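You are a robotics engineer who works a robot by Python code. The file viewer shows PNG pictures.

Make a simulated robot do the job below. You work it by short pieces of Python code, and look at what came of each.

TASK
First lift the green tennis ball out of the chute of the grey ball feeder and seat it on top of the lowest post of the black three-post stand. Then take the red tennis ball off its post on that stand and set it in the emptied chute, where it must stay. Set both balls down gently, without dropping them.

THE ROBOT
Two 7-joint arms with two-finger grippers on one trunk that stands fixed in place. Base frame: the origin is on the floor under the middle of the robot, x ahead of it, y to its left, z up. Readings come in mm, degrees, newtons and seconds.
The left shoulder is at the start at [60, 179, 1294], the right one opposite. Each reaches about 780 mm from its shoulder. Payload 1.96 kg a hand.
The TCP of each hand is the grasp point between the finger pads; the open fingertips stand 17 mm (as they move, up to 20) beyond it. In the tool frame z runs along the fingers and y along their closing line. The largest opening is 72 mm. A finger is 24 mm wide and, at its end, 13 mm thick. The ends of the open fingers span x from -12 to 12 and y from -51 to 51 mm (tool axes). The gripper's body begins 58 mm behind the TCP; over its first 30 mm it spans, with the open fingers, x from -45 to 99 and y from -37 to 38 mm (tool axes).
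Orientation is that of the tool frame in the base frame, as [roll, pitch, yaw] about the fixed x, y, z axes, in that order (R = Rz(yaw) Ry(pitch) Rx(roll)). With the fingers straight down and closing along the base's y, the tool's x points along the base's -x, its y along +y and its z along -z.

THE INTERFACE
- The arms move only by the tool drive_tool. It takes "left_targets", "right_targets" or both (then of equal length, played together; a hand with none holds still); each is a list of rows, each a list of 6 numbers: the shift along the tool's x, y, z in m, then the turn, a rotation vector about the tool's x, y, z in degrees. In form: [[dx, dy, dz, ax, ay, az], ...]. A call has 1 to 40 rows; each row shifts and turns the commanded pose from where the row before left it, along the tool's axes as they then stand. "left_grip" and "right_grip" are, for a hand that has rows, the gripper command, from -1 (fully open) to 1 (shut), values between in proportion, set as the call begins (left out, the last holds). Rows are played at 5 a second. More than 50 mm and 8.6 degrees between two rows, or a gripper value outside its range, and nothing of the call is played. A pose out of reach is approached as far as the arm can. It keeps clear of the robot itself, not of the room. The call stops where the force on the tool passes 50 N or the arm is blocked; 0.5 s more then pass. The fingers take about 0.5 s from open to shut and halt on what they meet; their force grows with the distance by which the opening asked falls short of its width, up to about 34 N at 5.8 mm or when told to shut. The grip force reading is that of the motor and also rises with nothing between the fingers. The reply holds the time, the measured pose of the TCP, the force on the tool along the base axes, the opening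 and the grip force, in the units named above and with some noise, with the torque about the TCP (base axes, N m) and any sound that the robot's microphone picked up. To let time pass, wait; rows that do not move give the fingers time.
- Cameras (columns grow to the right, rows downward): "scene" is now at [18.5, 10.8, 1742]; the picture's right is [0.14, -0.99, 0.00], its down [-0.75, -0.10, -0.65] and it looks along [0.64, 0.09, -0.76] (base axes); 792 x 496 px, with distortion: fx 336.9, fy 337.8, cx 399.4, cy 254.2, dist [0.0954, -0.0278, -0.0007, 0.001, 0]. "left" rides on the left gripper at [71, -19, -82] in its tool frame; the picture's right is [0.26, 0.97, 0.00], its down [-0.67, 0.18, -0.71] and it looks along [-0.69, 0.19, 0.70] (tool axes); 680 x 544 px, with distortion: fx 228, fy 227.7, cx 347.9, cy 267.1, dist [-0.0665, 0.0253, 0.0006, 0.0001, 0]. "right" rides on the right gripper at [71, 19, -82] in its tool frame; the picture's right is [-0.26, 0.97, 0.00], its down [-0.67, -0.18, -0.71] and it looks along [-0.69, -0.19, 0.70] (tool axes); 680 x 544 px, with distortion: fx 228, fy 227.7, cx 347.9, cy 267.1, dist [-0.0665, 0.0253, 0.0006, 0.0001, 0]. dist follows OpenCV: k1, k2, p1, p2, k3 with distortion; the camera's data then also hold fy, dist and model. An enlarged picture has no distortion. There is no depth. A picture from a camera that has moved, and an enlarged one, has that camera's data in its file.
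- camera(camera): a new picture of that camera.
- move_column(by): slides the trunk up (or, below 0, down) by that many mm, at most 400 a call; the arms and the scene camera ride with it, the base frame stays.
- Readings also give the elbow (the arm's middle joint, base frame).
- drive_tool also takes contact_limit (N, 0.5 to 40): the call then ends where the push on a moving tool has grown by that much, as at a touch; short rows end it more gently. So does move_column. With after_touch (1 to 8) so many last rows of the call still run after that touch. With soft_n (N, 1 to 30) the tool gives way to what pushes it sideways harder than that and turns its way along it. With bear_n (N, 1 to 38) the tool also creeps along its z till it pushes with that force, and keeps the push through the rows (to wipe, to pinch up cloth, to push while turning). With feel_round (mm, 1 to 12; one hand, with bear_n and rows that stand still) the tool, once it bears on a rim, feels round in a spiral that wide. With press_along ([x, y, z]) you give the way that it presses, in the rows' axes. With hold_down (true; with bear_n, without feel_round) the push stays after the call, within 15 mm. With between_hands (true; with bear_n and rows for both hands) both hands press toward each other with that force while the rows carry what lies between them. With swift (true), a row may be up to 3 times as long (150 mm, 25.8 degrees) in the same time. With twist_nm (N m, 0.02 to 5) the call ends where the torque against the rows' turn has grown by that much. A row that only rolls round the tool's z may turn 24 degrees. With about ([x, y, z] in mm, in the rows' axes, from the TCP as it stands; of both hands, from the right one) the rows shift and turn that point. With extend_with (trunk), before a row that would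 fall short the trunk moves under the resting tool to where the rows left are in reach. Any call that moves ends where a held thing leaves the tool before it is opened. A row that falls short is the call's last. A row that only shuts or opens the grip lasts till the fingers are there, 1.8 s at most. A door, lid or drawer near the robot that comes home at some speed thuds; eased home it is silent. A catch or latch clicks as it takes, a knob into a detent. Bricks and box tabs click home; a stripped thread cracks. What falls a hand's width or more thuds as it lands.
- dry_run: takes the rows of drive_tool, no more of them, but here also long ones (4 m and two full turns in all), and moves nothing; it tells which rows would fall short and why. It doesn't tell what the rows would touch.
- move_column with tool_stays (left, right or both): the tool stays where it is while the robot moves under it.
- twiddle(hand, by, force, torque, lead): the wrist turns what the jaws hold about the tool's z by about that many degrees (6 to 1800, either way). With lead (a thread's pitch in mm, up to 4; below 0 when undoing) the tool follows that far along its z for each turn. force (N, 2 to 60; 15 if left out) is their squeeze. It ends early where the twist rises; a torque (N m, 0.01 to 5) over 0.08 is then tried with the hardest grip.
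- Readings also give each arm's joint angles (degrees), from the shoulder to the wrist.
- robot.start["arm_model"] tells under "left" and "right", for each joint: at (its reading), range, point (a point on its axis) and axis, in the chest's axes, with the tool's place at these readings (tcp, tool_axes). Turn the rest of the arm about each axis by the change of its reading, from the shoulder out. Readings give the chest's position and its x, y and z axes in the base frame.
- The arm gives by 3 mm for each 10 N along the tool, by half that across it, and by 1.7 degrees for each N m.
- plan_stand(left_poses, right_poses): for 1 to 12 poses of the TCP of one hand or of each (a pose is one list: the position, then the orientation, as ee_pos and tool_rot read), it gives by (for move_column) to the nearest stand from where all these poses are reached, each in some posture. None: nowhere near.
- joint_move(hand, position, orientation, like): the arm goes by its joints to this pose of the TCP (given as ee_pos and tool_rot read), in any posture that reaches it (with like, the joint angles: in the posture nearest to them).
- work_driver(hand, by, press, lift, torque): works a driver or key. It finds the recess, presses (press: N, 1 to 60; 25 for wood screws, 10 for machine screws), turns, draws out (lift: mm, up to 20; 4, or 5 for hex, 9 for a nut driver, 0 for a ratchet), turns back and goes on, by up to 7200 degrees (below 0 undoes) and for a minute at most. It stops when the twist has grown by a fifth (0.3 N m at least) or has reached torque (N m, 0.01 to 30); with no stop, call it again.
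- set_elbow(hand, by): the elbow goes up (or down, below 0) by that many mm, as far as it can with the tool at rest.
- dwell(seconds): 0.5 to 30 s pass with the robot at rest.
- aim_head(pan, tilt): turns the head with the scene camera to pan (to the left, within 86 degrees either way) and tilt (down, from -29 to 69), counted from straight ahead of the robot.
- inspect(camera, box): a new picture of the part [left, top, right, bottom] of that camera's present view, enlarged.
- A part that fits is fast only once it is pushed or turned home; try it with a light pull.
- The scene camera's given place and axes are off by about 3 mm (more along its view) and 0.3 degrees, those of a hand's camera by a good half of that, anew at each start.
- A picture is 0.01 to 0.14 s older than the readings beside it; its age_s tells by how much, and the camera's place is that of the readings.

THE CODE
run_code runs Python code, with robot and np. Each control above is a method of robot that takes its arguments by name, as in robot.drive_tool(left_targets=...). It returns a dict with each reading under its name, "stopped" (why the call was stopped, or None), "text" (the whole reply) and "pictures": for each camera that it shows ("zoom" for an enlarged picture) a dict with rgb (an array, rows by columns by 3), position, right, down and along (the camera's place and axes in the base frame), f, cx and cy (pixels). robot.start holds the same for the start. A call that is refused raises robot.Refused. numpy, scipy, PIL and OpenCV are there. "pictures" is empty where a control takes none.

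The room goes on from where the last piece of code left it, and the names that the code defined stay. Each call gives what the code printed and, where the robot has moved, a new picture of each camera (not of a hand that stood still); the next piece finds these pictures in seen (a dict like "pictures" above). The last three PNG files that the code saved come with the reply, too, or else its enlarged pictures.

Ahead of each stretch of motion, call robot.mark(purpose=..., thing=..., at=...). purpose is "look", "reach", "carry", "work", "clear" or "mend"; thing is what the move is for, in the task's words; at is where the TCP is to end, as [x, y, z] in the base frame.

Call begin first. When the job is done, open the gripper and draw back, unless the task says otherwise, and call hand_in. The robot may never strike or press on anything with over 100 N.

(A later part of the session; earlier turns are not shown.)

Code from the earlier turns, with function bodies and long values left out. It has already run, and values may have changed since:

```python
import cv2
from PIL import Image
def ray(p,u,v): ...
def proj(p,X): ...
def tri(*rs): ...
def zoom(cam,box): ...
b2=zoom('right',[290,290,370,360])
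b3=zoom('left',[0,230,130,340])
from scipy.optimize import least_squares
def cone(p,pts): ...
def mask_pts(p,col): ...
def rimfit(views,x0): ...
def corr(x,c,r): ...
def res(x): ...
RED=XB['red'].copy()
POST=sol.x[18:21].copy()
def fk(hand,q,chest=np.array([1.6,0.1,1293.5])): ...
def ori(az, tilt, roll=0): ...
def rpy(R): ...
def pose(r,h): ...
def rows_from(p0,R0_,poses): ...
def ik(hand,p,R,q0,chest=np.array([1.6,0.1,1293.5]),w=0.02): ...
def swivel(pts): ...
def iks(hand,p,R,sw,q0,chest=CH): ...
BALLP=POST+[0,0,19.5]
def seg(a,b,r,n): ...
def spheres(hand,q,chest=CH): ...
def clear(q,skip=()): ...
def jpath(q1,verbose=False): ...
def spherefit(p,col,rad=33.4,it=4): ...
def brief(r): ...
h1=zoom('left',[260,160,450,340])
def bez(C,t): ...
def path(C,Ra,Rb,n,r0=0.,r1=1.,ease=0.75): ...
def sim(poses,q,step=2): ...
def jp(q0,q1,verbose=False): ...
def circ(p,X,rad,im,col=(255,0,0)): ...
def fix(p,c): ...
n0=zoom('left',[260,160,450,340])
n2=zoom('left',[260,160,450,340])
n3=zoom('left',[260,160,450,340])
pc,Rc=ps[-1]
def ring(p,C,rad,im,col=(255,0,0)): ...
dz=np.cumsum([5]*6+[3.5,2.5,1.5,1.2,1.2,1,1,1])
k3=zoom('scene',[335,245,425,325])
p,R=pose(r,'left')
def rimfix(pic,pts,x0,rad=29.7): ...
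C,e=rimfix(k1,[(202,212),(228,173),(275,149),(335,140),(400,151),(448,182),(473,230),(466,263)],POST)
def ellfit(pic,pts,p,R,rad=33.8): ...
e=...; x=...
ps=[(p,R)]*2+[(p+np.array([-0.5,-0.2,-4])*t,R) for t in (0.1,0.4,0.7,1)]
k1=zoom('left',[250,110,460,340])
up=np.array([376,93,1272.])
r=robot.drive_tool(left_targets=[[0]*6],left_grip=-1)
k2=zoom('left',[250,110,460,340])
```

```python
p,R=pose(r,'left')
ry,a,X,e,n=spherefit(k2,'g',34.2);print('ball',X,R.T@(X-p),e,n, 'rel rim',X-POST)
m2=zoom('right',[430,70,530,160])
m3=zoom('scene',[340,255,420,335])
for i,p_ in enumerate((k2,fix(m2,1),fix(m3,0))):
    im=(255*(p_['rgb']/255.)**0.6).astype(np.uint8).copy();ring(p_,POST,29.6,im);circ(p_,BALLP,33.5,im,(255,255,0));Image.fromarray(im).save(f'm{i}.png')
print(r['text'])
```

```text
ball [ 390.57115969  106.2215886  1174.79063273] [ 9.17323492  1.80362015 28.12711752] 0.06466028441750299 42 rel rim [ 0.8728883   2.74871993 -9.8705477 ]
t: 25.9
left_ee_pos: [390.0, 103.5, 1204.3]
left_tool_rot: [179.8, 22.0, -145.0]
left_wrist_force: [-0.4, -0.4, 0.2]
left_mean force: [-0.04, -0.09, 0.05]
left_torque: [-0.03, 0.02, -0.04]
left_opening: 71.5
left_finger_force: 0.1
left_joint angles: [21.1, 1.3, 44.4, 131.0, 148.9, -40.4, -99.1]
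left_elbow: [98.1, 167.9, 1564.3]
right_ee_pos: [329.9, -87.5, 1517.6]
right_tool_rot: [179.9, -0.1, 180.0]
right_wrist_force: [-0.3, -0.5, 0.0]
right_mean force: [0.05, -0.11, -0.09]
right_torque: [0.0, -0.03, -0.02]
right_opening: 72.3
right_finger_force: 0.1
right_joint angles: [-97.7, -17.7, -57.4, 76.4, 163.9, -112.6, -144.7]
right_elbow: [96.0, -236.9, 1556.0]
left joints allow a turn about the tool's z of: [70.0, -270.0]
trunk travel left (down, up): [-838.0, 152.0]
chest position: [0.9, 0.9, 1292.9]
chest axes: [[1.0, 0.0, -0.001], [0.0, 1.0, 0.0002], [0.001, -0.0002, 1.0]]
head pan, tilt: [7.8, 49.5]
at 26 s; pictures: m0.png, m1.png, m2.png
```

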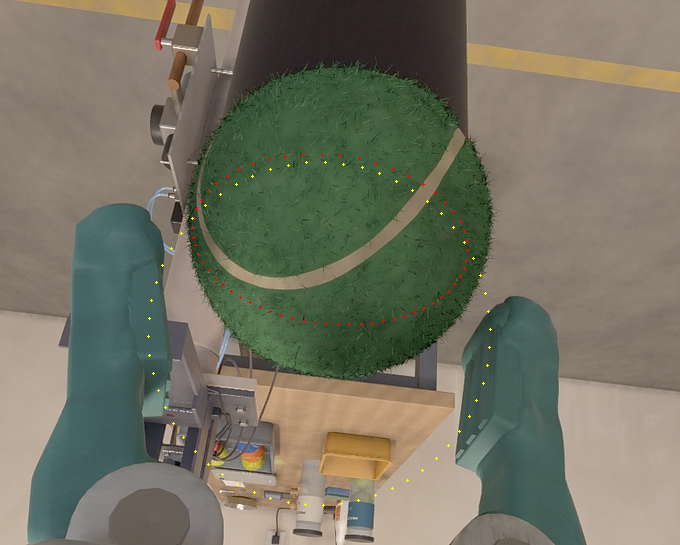

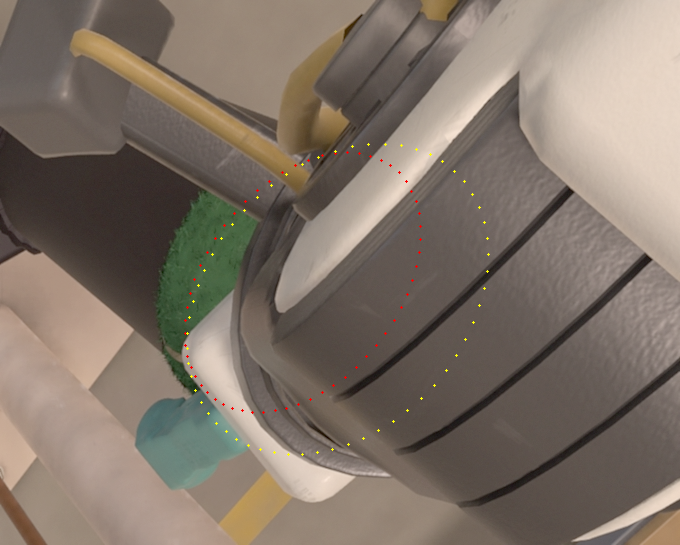

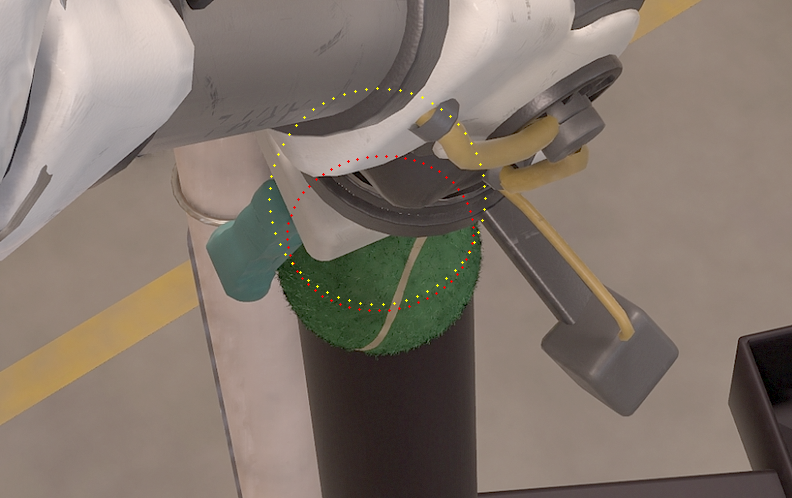

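```python
u1=zoom('left',[395,225,465,325])
u2=zoom('left',[225,185,300,295])
u3=zoom('scene',[545,135,600,212])
for i,p_ in enumerate((u1,u2,u3)):
    im=(255*(p_['rgb']/255.)**0.55).astype(np.uint8)
    Image.fromarray(cv2.resize(im,None,fx=1.6,fy=1.6,interpolation=cv2.INTER_CUBIC)).save(f'u{i}.png')
```

```text
at 26 s; pictures: u0.png, u1.png, u2.png
```

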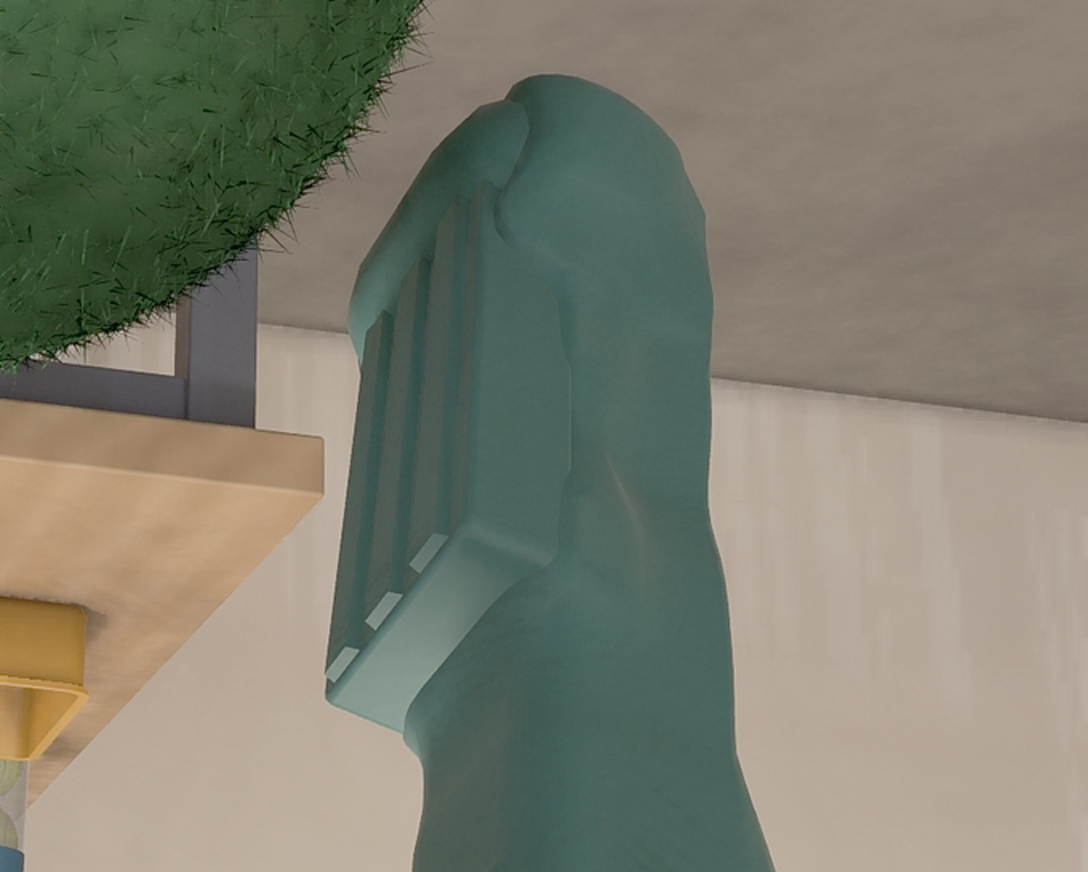

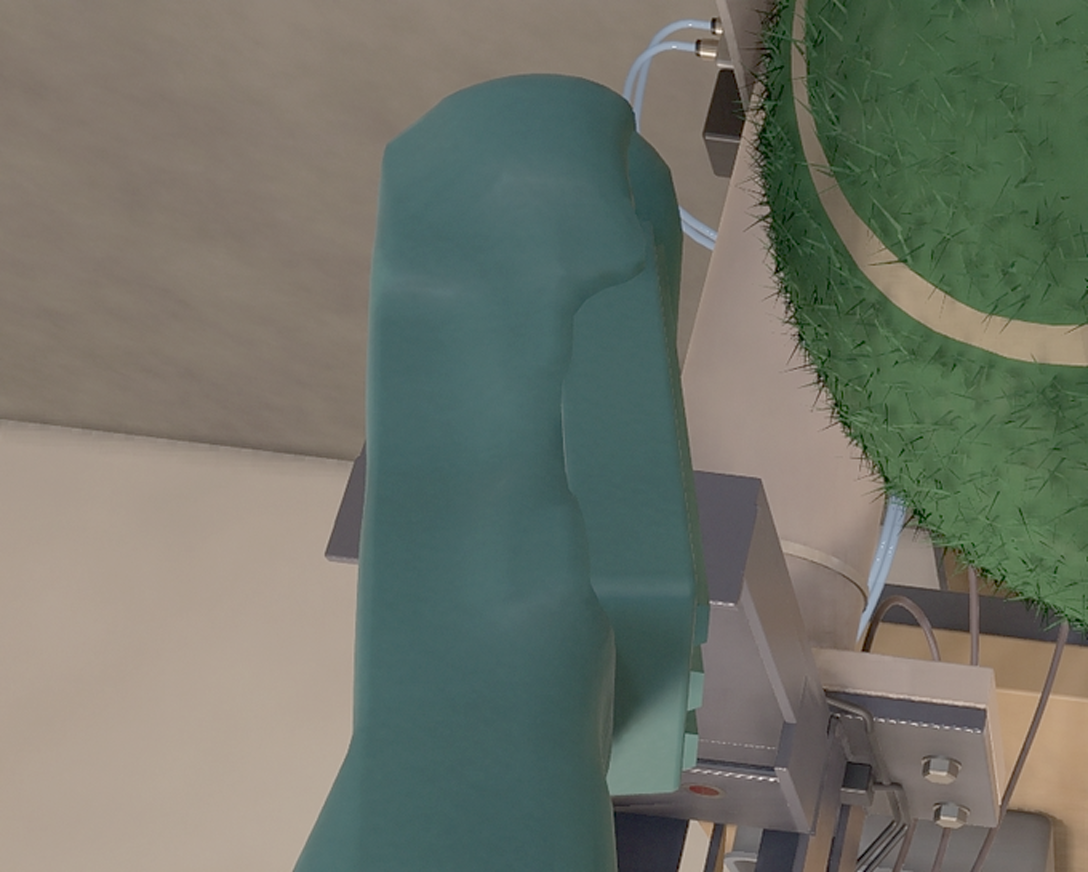

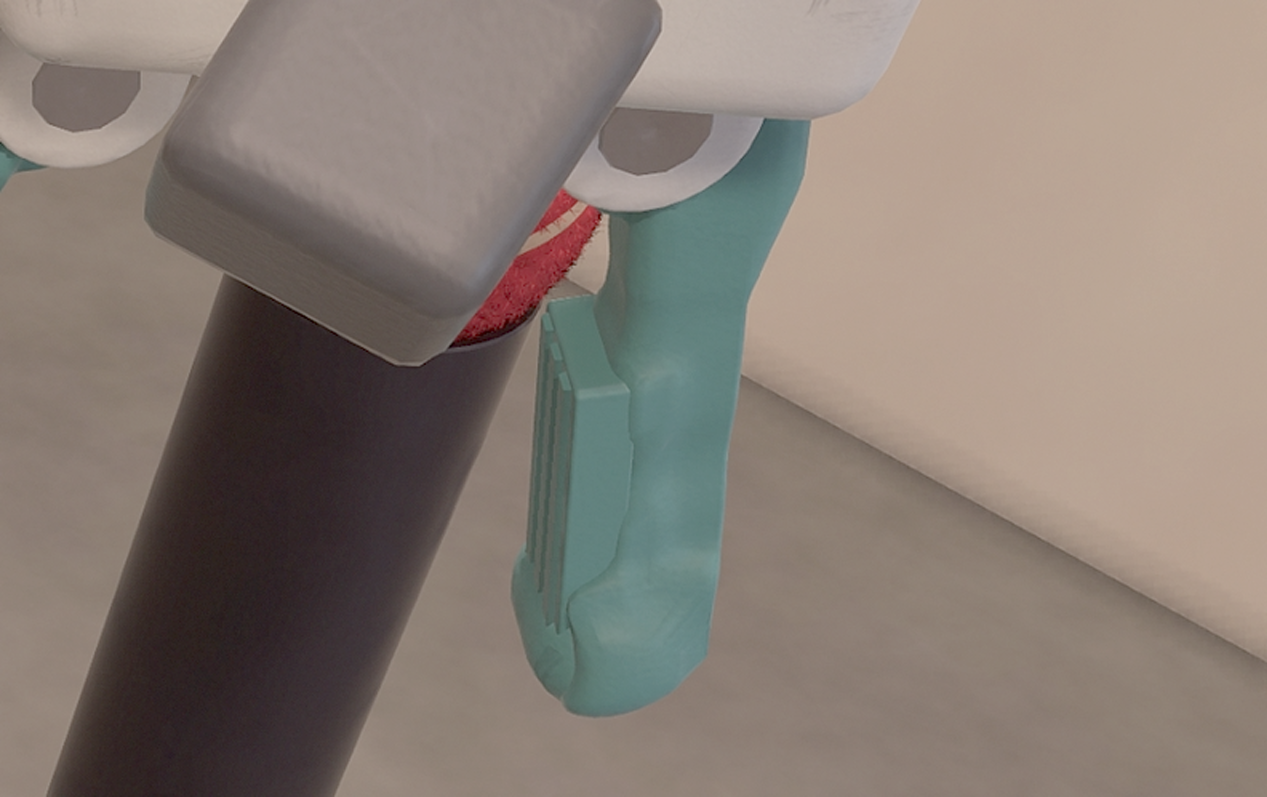

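```python
p,R=pose(r,'left')
def toolcam(pic):
    c=dict(pic);Rc_=np.array([pic['right'],pic['down'],pic['along']])
    Rt=np.array([[0.2617,0.9652,0],[-0.6748,0.1830,-0.7149],[-0.6900,0.1871,0.6992]])
    c['position']=np.array([71.3,-18.8,-81.5]);c['right'],c['down'],c['along']=Rt
    return c
print(R.T@(u1['position']-p),R.T@u1['right'],R.T@u1['down'],R.T@u1['along'])
U1,U2=toolcam(u1),toolcam(u2)
def mir(rr,m):return rr[0]*m,rr[1]*m
S=lambda a,b:(a/1.6,b/1.6)
print('rear',tri(ray(U1,*S(466,527)),mir(ray(U1,*S(328,698)),[-1,1,1]),mir(ray(U2,*S(693,585)),[1,-1,1]),mir(ray(U2,*S(680,792)),[-1,-1,1])))
print('front',tri(ray(U1,*S(485,182)),mir(ray(U2,*S(655,240)),[1,-1,1])))
print('ridge front',tri(ray(U1,*S(458,199)),mir(ray(U1,*S(367,332)),[-1,1,1])))
print('ridge rear',tri(ray(U1,*S(436,534)),mir(ray(U1,*S(327,676)),[-1,1,1])))
print('tip',tri(ray(U1,*S(550,74)),mir(ray(U2,*S(555,73)),[1,-1,1])))
print('tip inner',tri(ray(U1,*S(505,99)),mir(ray(U2,*S(637,130)),[1,-1,1])))
# ball depth
ry,a,X,e,n=spherefit(k2,'g',34.2)
ax=(np.array([389.6,104.2,1000.]),np.array([0,0,1.]))
Xb,e=tri(ry,ax);print('on axis',Xb,e,np.linalg.norm(Xb-ry[0])*np.sin(a))
M3=fix(m3,0);M2=fix(m2,1)
def f(x):
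    out=[]
    for pic,pts in((M3,[(281,280),(297,315),(330,343),(380,355),(425,343),(460,312),(479,270),(481,240)]),(M2,[(200,197),(172,250),(159,310),(165,355),(188,388)])):
        for q_ in pts:
            o,d=ray(pic,*q_);out.append(np.linalg.norm(np.cross(np.array([389.6,103.8,x[0]])-o,d))-x[1])
    return out
z=least_squares(f,[1175,33.5]);print(z.x,z.fun.round(1))
# red's seat height above its rim
P=[]
for pic,pts in((fix(b2,1),[(244,197),(280,166),(340,155),(400,167),(440,198)]),(fix(b3,2),[(195,177),(240,168),(300,181),(370,213),(425,252),(440,274)])):
    P+=[ray(pic,*q_) for q_ in pts]
def f(x):
    T=np.linspace(0,2*np.pi,1440);Q=np.c_[RED[0]+29.6*np.cos(T),RED[1]+29.6*np.sin(T),np.full_like(T,x[0])]
    out=[]
    for o,d in P:
        m=((Q-RED)@d)<12;out.append(np.linalg.norm(np.cross(Q[m]-o,d),axis=1).min())
    return out
for z_ in range(1327,1336,2):print(z_,np.round(f([z_]),1))
```

```text
[ 69.68834366 -17.88342764 -80.8513313 ] [0.26260067 0.9649437  0.00113363] [-0.6745445   0.18449606 -0.7147645 ] [-0.68993166  0.18687384  0.69928063]
rear (array([  7.82856371,  29.12714929, -19.94089935]), [1.5, 1.6, 1.3, 1.4])
front (array([13.10165562, 34.31782961,  0.94642425]), [0.3, 0.3])
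ridge front (array([ 5.9891349 , 38.53975046,  9.31231716]), [0.1, 0.1])
ridge rear (array([  6.26620528,  30.19102924, -19.23843308]), [0.0, 0.0])
tip (array([12.03425928, 43.38993009, 15.95663578]), [0.1, 0.1])
tip inner (array([14.23814553, 37.06789584,  8.52867509]), [0.1, 0.1])
on axis [ 389.35267555  104.43307174 1176.48187455] [0.3, 0.3] 33.46151178318852
[1172.71241655   32.41127183] [ 0.8  1.   0.8  0.5  0.1 -0.3 -0.1  0.2 -0.1 -1.1 -0.9 -0.3 -0.4]
1327 [1.9 3.1 3.4 3.8 2.9 3.3 2.9 3.9 4.9 4.2 0.2]
1329 [0.5 1.7 1.8 2.3 2.3 1.1 1.5 2.1 3.1 2.6 0.2]
1331 [0.2 0.2 0.1 0.7 1.5 0.3 0.1 0.4 1.3 1.  0.4]
1333 [0.4 1.3 1.6 0.9 0.4 0.1 1.6 1.4 0.5 0.7 1.4]
1335 [1.2 2.9 3.2 2.5 0.7 0.6 3.2 3.2 2.3 2.3 2.6]
at 26 s; pictures: none, as the robot has not moved
```

```python
def ellfit2(pic,pts,rad=33.8):
    pic=toolcam(pic)
    def f(x):
        A=np.diag([1/rad,1/x[3],1/rad]);out=[]
        for q_ in pts:
            o,d=ray(pic,*q_);o=A@(o-x[:3]);d=A@d;d/=np.linalg.norm(d);out.append((np.linalg.norm(np.cross(o,d))-1)*rad)
        return out
    z=least_squares(f,[0,0,10,26],loss='cauchy',f_scale=.4);return z.x.round(1),round(float(np.median(np.abs(z.fun))),2)
for nm,pic in(('held',n3),('held',n2),('h1',h1),('n0',n0),('now',k2)):
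    print(nm,ellfit2(pic,mask_pts(pic,'g')))
Rv=ori(35,0);pv=np.array([389.5,104.0,1204.0])
ps=path([p,pv],R,Rv,6)
sim(ps+[(pv+[0,0,20],Rv),(pv+[0,0,40],Rv),(pv+[0,0,70],Rv)],r['left_joint angles'],1)
print(robot.dry_run(left_targets=rows_from(p,R,ps+[(pv+[0,0,20],Rv),(pv+[0,0,40],Rv),(pv+[0,0,70],Rv)]))['text'])
```

```text
held (array([ 1.7,  1.5, -1.4, 22.3]), 0.14)
held (array([ 2. ,  1.3, -1.9, 22.4]), 0.15)
h1 (array([-0.8,  2.2,  0.9, 30.3]), 0.28)
n0 (array([ 1.4,  2.3,  0.3, 34.3]), 0.58)
now (array([11.6,  0.9, 26.1, 33.5]), 0.1)
0 [ 390.  104. 1204.] [  21.    2.   44.  131.  150.  -41. -100.] 0.0 {'right': (100, 'fore'), 'tower': (308, 'fing'), 'low': (-3, 'fing'), 'redpost': (334, 'fing'), 'cup': (160, 'fing')}
1 [ 390.  104. 1204.] [  22.    3.   44.  129.  154.  -42. -105.] 0.0 {'right': (101, 'fore'), 'tower': (308, 'fing'), 'low': (-3, 'fing'), 'redpost': (334, 'fing'), 'cup': (160, 'fing')}
2 [ 390.  104. 1204.] [  25.    5.   44.  126.  163.  -45. -115.] 0.0 {'right': (107, 'fore'), 'tower': (298, 'wrist'), 'low': (-2, 'fing'), 'redpost': (334, 'fing'), 'cup': (159, 'fing')}
3 [ 390.  104. 1204.] [  40.   11.   58.  122.  164.  -50. -118.] 0.0 {'right': (120, 'fore'), 'tower': (286, 'wrist'), 'low': (-2, 'fing'), 'redpost': (335, 'fing'), 'cup': (159, 'fing')}
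4 [ 390.  104. 1204.] [  44.   14.   61.  121.  164.  -53. -119.] 0.0 {'right': (127, 'fore'), 'tower': (275, 'wrist'), 'low': (-3, 'fing'), 'redpost': (335, 'fing'), 'cup': (159, 'fing')}
5 [ 390.  104. 1204.] [  44.   15.   62.  120.  164.  -54. -119.] 0.0 {'right': (129, 'fore'), 'tower': (273, 'wrist'), 'low': (-3, 'fing'), 'redpost': (335, 'fing'), 'cup': (159, 'fing')}
6 [ 390.  104. 1224.] [  53.   14.   71.  119.  164.  -57. -119.] 0.0 {'right': (119, 'wrist'), 'tower': (273, 'wrist'), 'low': (-2, 'fing'), 'redpost': (335, 'fing'), 'cup': (172, 'fing')}
7 [ 390.  104. 1244.] [  60.   14.   79.  117.  164.  -61. -119.] 0.0 {'right': (109, 'wrist'), 'tower': (273, 'wrist'), 'low': (7, 'fing'), 'redpost': (335, 'fing'), 'cup': (187, 'fing')}
8 [ 390.  104. 1274.] [  70.   15.   90.  114.  164.  -67. -118.] 0.0 {'right': (98, 'wrist'), 'tower': (273, 'wrist'), 'low': (29, 'fing'), 'redpost': (335, 'fing'), 'cup': (209, 'fing')}
every row is in reach
at 26 s; pictures: scene
```

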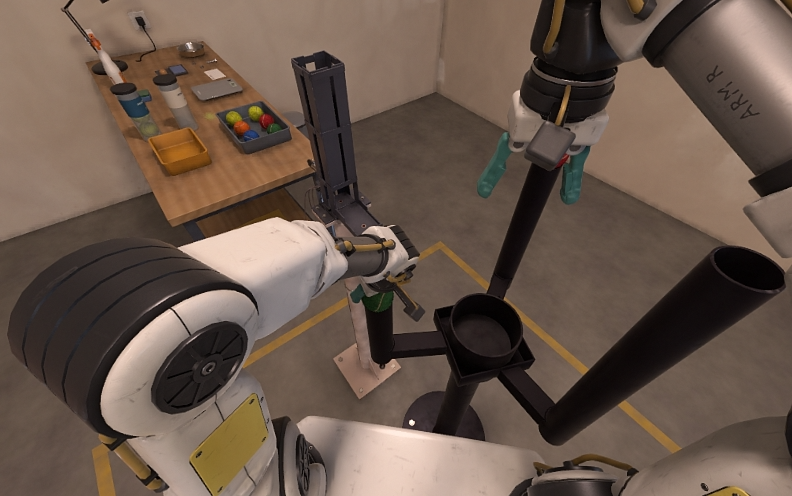

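```python
robot.mark(purpose='mend',thing='green tennis ball',at=[389.5,104.0,1204.0])
p0=np.array([389.9,103.7,1204.2])
ps=path([p0,p0+[-0.3,-0.5,0]],R,Rv,7)
r=robot.drive_tool(left_targets=rows_from(p0,R,ps));brief(r)
print(swivel(fk('left',r['left_joint angles'])[2]))
if swivel(fk('left',r['left_joint angles'])[2])>6 and r['left_joint angles'][4]>156:
    r=robot.set_elbow(hand='left',by=-35);brief(r)
v1=zoom('left',[225,100,470,330])
print(ellfit2(v1,mask_pts(v1,'g')))
```

```text
t 27.6 stop None p [390.2, 104.4, 1204.2] rot [-179.7, 0.1, -145.1] F [0.6, 0.2, -1.0] open 71.5 ff 0.1 q [48.3, 15.6, 65.9, 120.8, 162.3, -53.6, -117.6] elb [143.5, 219.0, 1549.3] chest [1.0, 1.2, 1293.1]
    left joints allow a turn about the tool's z of : [90.0, -290.0]
14.790446053244139
t 28.6 stop None p [391.3, 105.2, 1203.8] rot [-179.7, 0.1, -145.0] F [-1.5, 0.2, -0.2] open 71.5 ff 0.1 q [59.9, 35.0, 85.3, 120.8, 139.8, -62.3, -99.3] elb [168.0, 296.8, 1513.1] chest [2.3, -0.2, 1293.4]
(array([ 3.2,  0.3, 28.5, 33.6]), 0.15)
at 29 s; pictures: scene, left, 099_zoom.png
```

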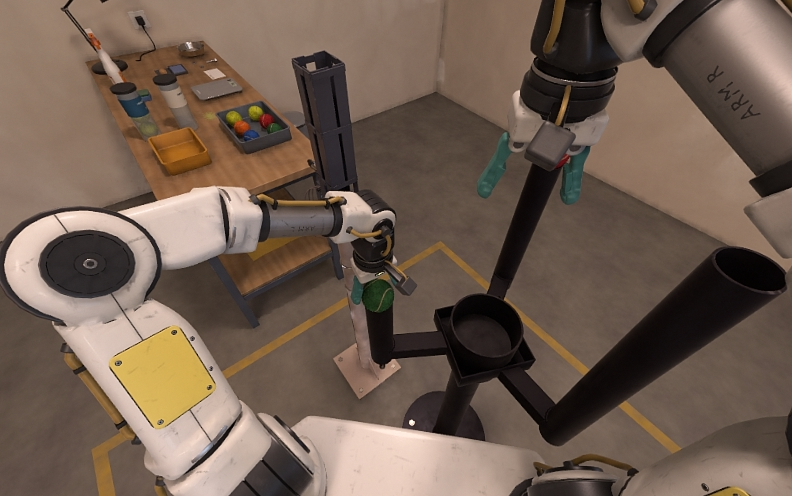

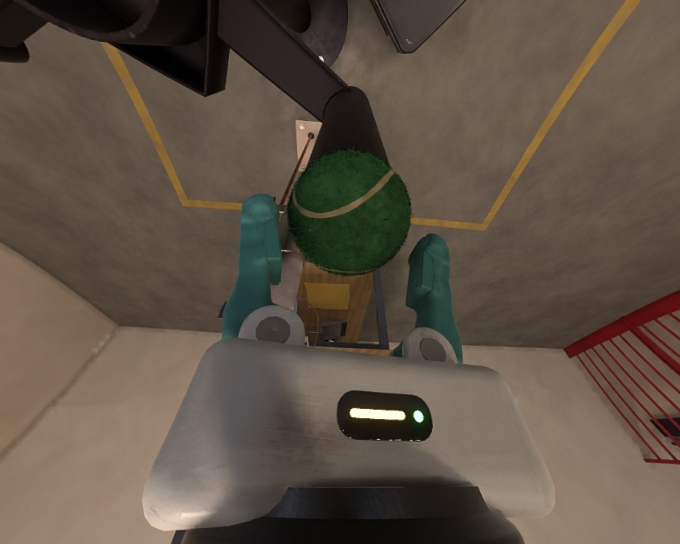

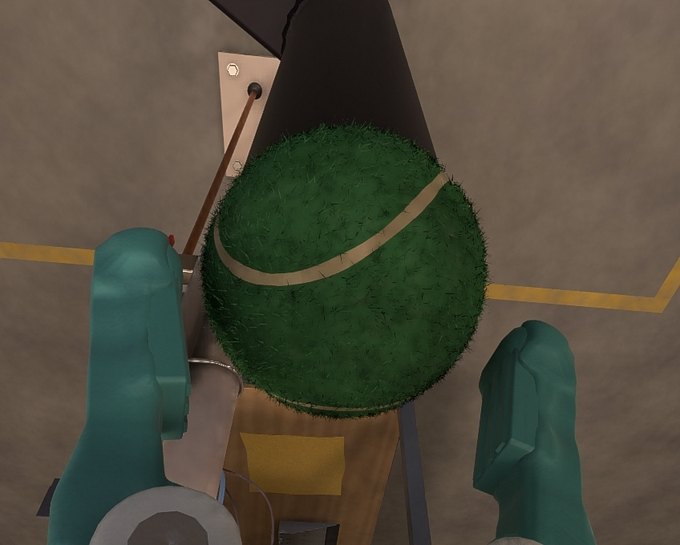

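```python
g=lambda w:1-2*w/72.2
r=robot.drive_tool(left_targets=[[0.0024,-0.001,0.0005,0,0,0],[0]*6,[0]*6],left_grip=g(57));brief(r)
v2=zoom('left',[240,130,460,320])
v3=zoom('scene',[345,262,410,322])
v4=zoom('right',[435,75,515,150])
print(ellfit2(v2,mask_pts(v2,'g')))
for i,p_ in enumerate((v2,fix(v3,0),fix(v4,1))):
    im=(255*(p_['rgb']/255.)**0.6).astype(np.uint8).copy();ring(p_,POST,29.6,im);Image.fromarray(im).save(f'm{i}.png')
```

```text
t 29.4 stop None p [388.9, 102.3, 1202.1] rot [-179.7, 0.1, -145.0] F [1.5, -1.0, 0.0] open 59.4 ff 8.0 q [59.5, 34.9, 85.3, 121.0, 139.8, -62.0, -98.9] elb [169.0, 295.2, 1513.4] chest [1.8, 0.6, 1294.1]
    left_mean force : [0.19, -0.31, 0.2]
    right_mean force : [-0.33, 0.64, 0.27]
    left joints allow a turn about the tool's z of : [90.0, -290.0]
(array([ 0.2,  1.1, 27.3, 32.6]), 0.11)
at 29 s; pictures: scene, left, m0.png, m1.png, m2.png
```

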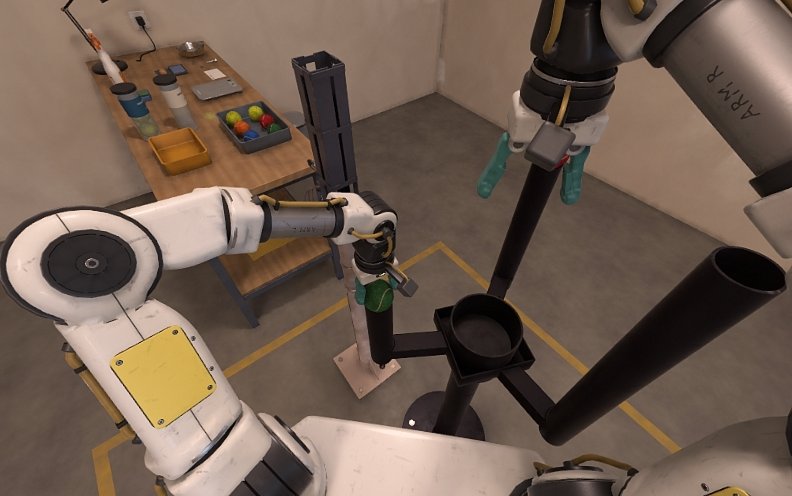

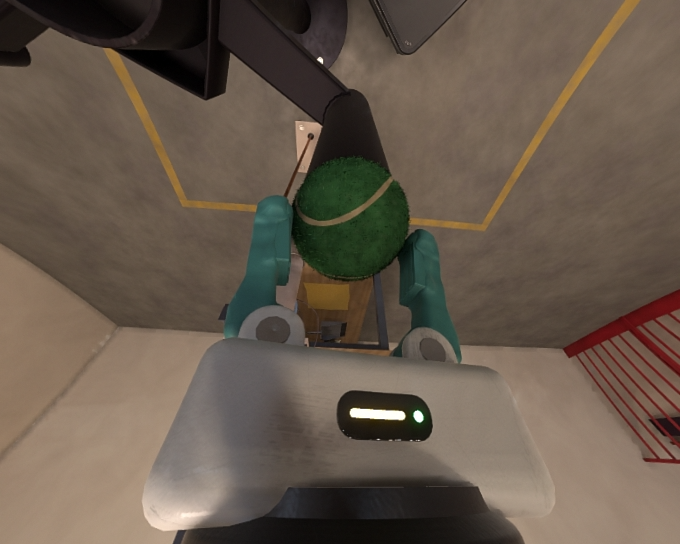

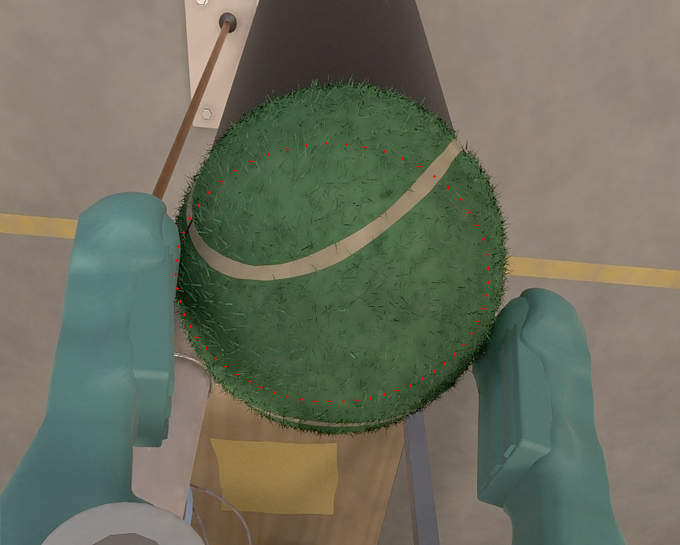

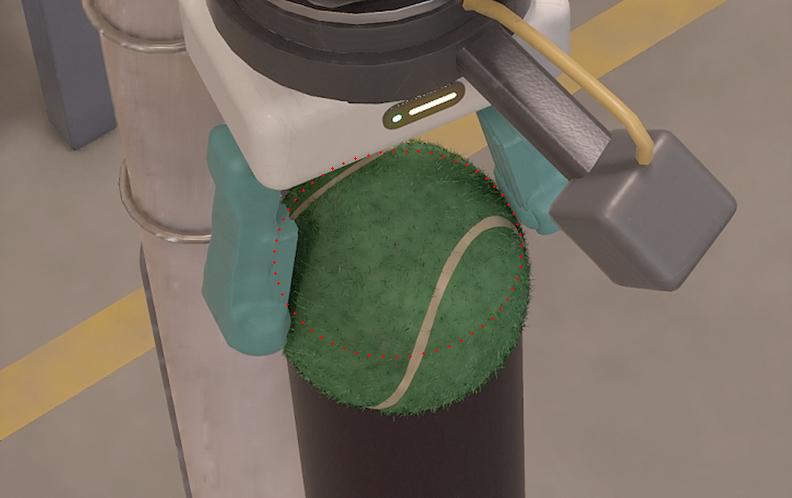

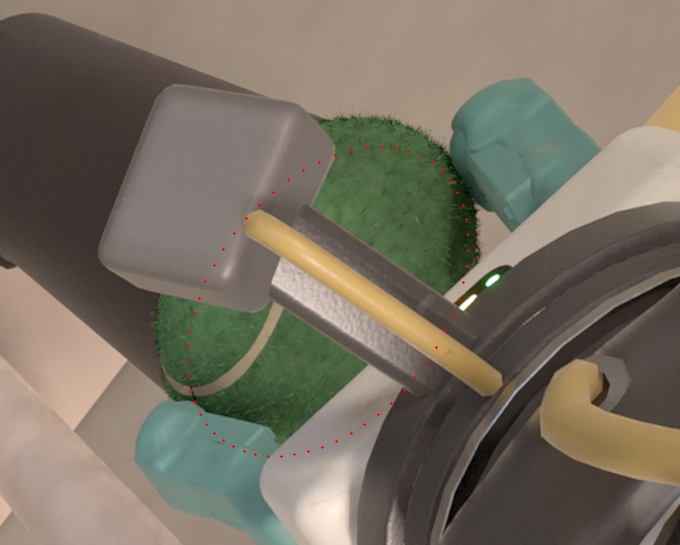

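```python
r=robot.drive_tool(left_targets=[[0]*6],left_grip=1);brief(r)
v2=zoom('left',[240,130,460,320]);x,e=ellfit2(v2,mask_pts(v2,'g'));print(x,e)
if 33<r['left_opening']<47:
    rows=[[0,0,-d/1000,0,0,0] for d in (0.5,1,2,3,4,4,4,4,4,3,2.5,2)]
    r=robot.drive_tool(left_targets=rows);brief(r)
    v3=zoom('left',[240,90,460,320]);print(ellfit2(v3,mask_pts(v3,'g')))
```

```text
t 30.6 stop None p [388.4, 102.4, 1207.2] rot [-180.0, 0.2, -145.1] F [1.2, 0.0, 13.7] open 43.4 ff 32.4 q [59.3, 34.8, 85.6, 120.3, 140.1, -63.1, -99.1] elb [168.4, 295.7, 1512.1] chest [-0.2, 0.2, 1291.8]
    left_mean force : [0.62, 0.4, 10.28]
    right_mean force : [-0.02, -0.38, -0.04]
    left joints allow a turn about the tool's z of : [90.0, -290.0]
[-1.6  1.7 34.5 28.3] 0.15
t 32.5 stop stopped in row 9 (left hand): the held thing left the tool; the commanded pose is now the measured one p [388.0, 102.4, 1226.2] rot [-179.7, 0.0, -145.1] F [-0.1, 0.5, -1.1] open 0.0 ff 32.5 q [62.5, 34.3, 90.0, 119.2, 142.0, -65.9, -100.1] elb [161.3, 299.5, 1517.8] chest [2.2, 1.2, 1292.1]
    left joints allow a turn about the tool's z of : [90.0, -290.0]
    stopped in row 9 (left hand) : the held thing left the tool; the commanded pose is now the measured one
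(array([-0.2,  1.7, 51.2, 31.9]), 0.09)
at 33 s; pictures: scene, left, 107_zoom.png, 109_zoom.png
```

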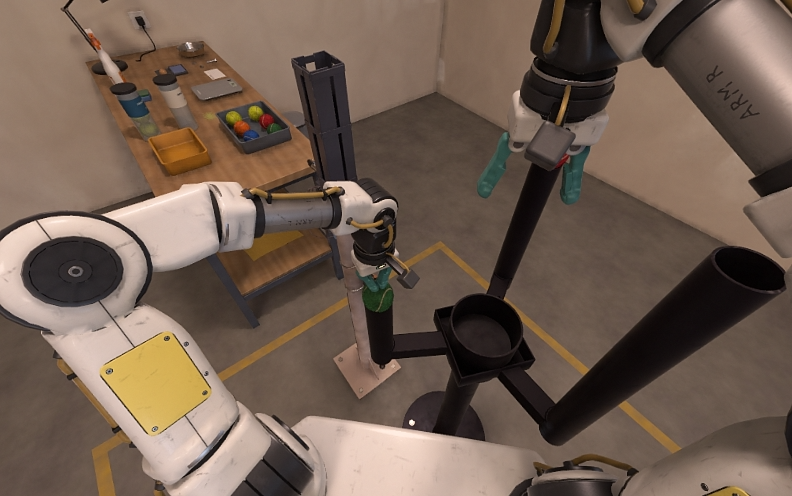

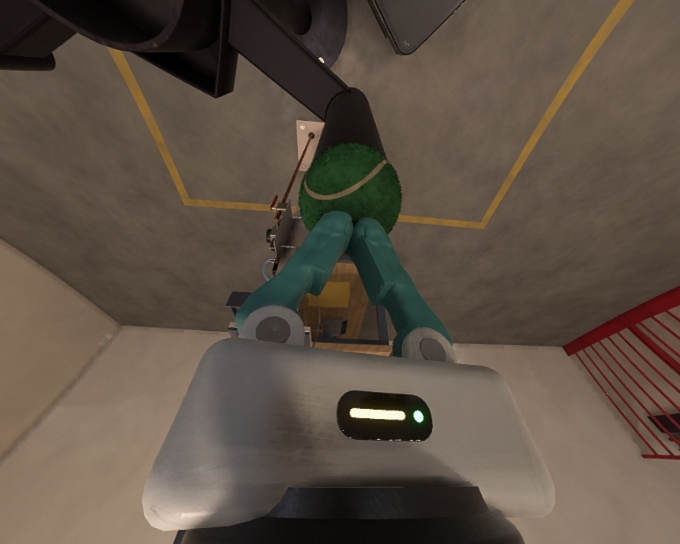

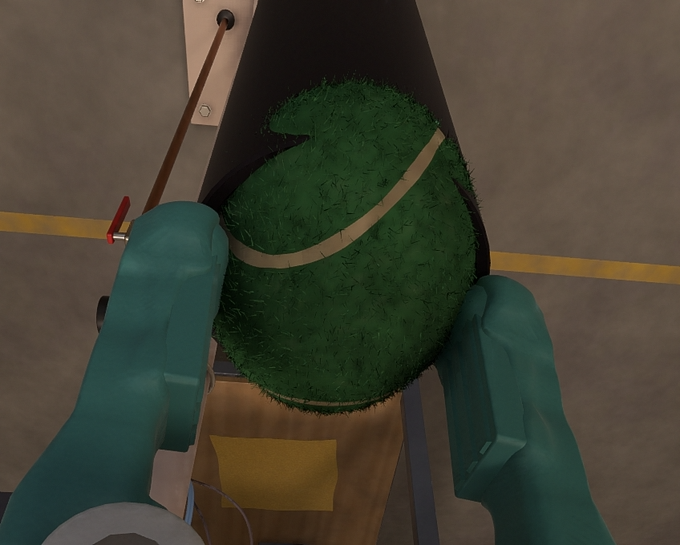

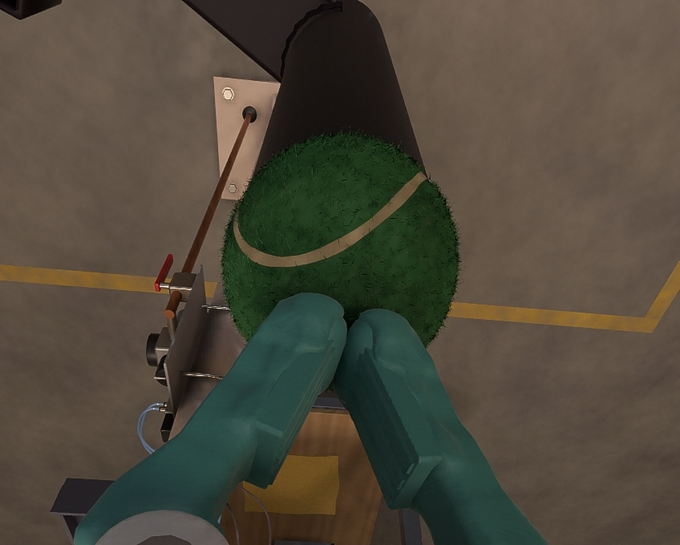

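```python
im=(255*(v2['rgb']/255.)**0.5).astype(np.uint8).copy()
T2=toolcam(v2)
for zz,col in((20,(255,0,0)),(24,(255,255,0))):
    for t in np.linspace(0,2*np.pi,90):
        u=proj(T2,np.array([0.2+29.7*np.cos(t),1.2+29.7*np.sin(t),zz]));im[int(round(u[1])),int(round(u[0]))]=col
Image.fromarray(cv2.resize(im[60:500,80:600],None,fx=2.2,fy=2.2,interpolation=cv2.INTER_CUBIC)).save('w0.png')
w1=zoom('right',[435,75,515,150]);w2=zoom('scene',[345,262,410,322])
for i,p_ in enumerate((fix(w1,1),fix(w2,0))):
    im=(255*(p_['rgb']/255.)**0.6).astype(np.uint8).copy();ring(p_,POST,29.6,im);circ(p_,np.array([389.5,104,1175.5]),33.5,im,(255,255,0));Image.fromarray(im).save(f'w{i+1}.png')
p,R=pose(r,'left')
for az in(-55,-70,-85):
    Rh=ori(az,90)
    e_=np.array([389.5,104,1232])-Rh[:,2]*5
    ps=path([p,p+[0,0,35],e_+[0,0,25],e_],R,Rh,24,0.05,1)+[(np.array([389.5,104,1196])+Rh[:,2]*13,Rh)]
    print(az);sim(ps,r['left_joint angles'],4)
    print(robot.dry_run(left_targets=rows_from(p,R,ps))['text'])
```

```text
-55
0 [ 388.  102. 1227.] [  62.   34.   90.  119.  142.  -66. -100.] 0.0 {'right': (117, 'wrist'), 'tower': (275, 'wrist'), 'low': (-1, 'fing'), 'redpost': (335, 'fing'), 'cup': (174, 'fing')}
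4 [ 388.  102. 1230.] [  65.   34.   93.  121.  141.  -64. -101.] 0.0 {'right': (114, 'wrist'), 'tower': (282, 'wrist'), 'low': (0, 'fing'), 'redpost': (335, 'fing'), 'cup': (177, 'fing')}
8 [ 388.  103. 1240.] [  83.   38.  109.  133.  127.  -50. -104.] 0.0 {'right': (123, 'wrist'), 'tower': (306, 'wrist'), 'low': (-2, 'fing'), 'redpost': (337, 'fing'), 'cup': (188, 'fing')}
12 [ 387.  106. 1251.] [  95.   65.  109.  147.   90.  -32. -116.] 21.9 {'right': (204, 'wrist'), 'tower': (270, 'fing'), 'low': (13, 'fing'), 'redpost': (344, 'fing'), 'cup': (209, 'fing')}
16 [ 387.  108. 1240.] [ 100.   73.   82.  147.   63.    9. -142.] 21.1 {'right': (247, 'upper'), 'tower': (255, 'fing'), 'low': (3, 'fing'), 'redpost': (369, 'fing'), 'cup': (205, 'fing')}
20 [ 387.  108. 1234.] [ 103.   85.   76.  147.   39.   13. -137.] 0.2 {'right': (247, 'upper'), 'tower': (271, 'fing'), 'low': (5, 'fing'), 'redpost': (375, 'fing'), 'cup': (202, 'fing')}
24 [ 397.   93. 1196.] [  97.   93.   68.  142.   34.   13. -144.] 0.0 {'right': (247, 'upper'), 'tower': (269, 'fing'), 'low': (-2, 'fing'), 'redpost': (356, 'fing'), 'cup': (163, 'fing')}
left hand would fall short: row 12, 13, 14, 15, 16, 17, 18, 19, 20, 21, 22, 23, 24, 25 (row 12: joint 4 at its end (1 is at the shoulder); short by 1.0 mm and 4.0 degrees; another posture of the arm reaches the last pose; with extend_with the robot looks for a place from which the rows are in reach)
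-70
0 [ 388.  102. 1227.] [  62.   34.   90.  119.  142.  -66. -100.] 0.0 {'right': (117, 'wrist'), 'tower': (275, 'wrist'), 'low': (-1, 'fing'), 'redpost': (335, 'fing'), 'cup': (174, 'fing')}
4 [ 388.  102. 1231.] [  66.   34.   93.  121.  141.  -64. -102.] 0.0 {'right': (115, 'wrist'), 'tower': (281, 'wrist'), 'low': (0, 'fing'), 'redpost': (335, 'fing'), 'cup': (177, 'fing')}
8 [ 388.  103. 1240.] [  84.   41.  109.  133.  128.  -50. -108.] 0.0 {'right': (132, 'wrist'), 'tower': (303, 'wrist'), 'low': (-3, 'fing'), 'redpost': (338, 'fing'), 'cup': (189, 'fing')}
12 [ 388.  106. 1251.] [  98.   70.  106.  147.  102.  -27. -137.] 8.6 {'right': (226, 'wrist'), 'tower': (275, 'fing'), 'low': (5, 'fing'), 'redpost': (356, 'fing'), 'cup': (213, 'fing')}
16 [ 388.  108. 1240.] [  98.   60.   79.  143.   54.   28. -130.] 0.0 {'right': (247, 'upper'), 'tower': (271, 'fing'), 'low': (4, 'fing'), 'redpost': (371, 'fing'), 'cup': (212, 'fing')}
20 [ 388.  109. 1234.] [  92.   66.   71.  136.   45.   39. -137.] 0.0 {'right': (247, 'upper'), 'tower': (269, 'fing'), 'low': (5, 'fing'), 'redpost': (364, 'fing'), 'cup': (210, 'fing')}
24 [ 394.   92. 1196.] [  85.   75.   64.  133.   41.   37. -144.] 0.0 {'right': (247, 'upper'), 'tower': (269, 'fing'), 'low': (-3, 'fing'), 'redpost': (345, 'fing'), 'cup': (172, 'fing')}
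left hand would fall short: row 13, 14, 15, 16, 17, 18, 19, 20, 21, 22, 23, 24, 25 (row 13: joint 4 at its end (1 is at the shoulder); short by 3.0 mm and 12.0 degrees; another posture of the arm reaches the last pose; with extend_with the robot looks for a place from which the rows are in reach)
-85
0 [ 388.  102. 1227.] [  62.   34.   90.  119.  142.  -66. -100.] 0.0 {'right': (117, 'wrist'), 'tower': (275, 'wrist'), 'low': (-1, 'fing'), 'redpost': (335, 'fing'), 'cup': (174, 'fing')}
4 [ 388.  102. 1231.] [  66.   35.   93.  121.  141.  -64. -102.] 0.0 {'right': (116, 'wrist'), 'tower': (280, 'wrist'), 'low': (-1, 'fing'), 'redpost': (335, 'fing'), 'cup': (177, 'fing')}
8 [ 388.  103. 1240.] [  84.   44.  108.  133.  129.  -50. -112.] 0.0 {'right': (141, 'wrist'), 'tower': (300, 'wrist'), 'low': (-5, 'fing'), 'redpost': (339, 'fing'), 'cup': (190, 'fing')}
12 [ 389.  106. 1251.] [  97.   80.  103.  144.  114.  -32. -156.] 0.0 {'right': (234, 'fing'), 'tower': (279, 'fing'), 'low': (-2, 'fing'), 'redpost': (366, 'fing'), 'cup': (217, 'fing')}
16 [ 389.  109. 1240.] [  88.  128.  104.  146.   90.  -56. -172.] 86.2 {'right': (220, 'fing'), 'tower': (296, 'fing'), 'low': (11, 'fing'), 'redpost': (347, 'fing'), 'cup': (212, 'fing')}
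20 [ 389.  109. 1234.] [  84.   69.   70.  125.   29.   52. -123.] 0.0 {'right': (247, 'upper'), 'tower': (255, 'fing'), 'low': (5, 'fing'), 'redpost': (353, 'fing'), 'cup': (210, 'fing')}
24 [ 391.   91. 1196.] [  78.   75.   65.  122.   26.   51. -128.] 0.0 {'right': (247, 'upper'), 'tower': (249, 'wrist'), 'low': (-3, 'fing'), 'redpost': (337, 'fing'), 'cup': (172, 'fing')}
left hand would fall short: row 15, 16, 17, 18, 19, 20, 21, 22, 23, 24, 25 (row 15: joint 7 at its end (1 is at the shoulder); short by 1.0 mm and 7.0 degrees; another posture of the arm reaches the last pose; with extend_with the robot looks for a place from which the rows are in reach)
at 33 s; pictures: scene, w0.png, w1.png, w2.png
```

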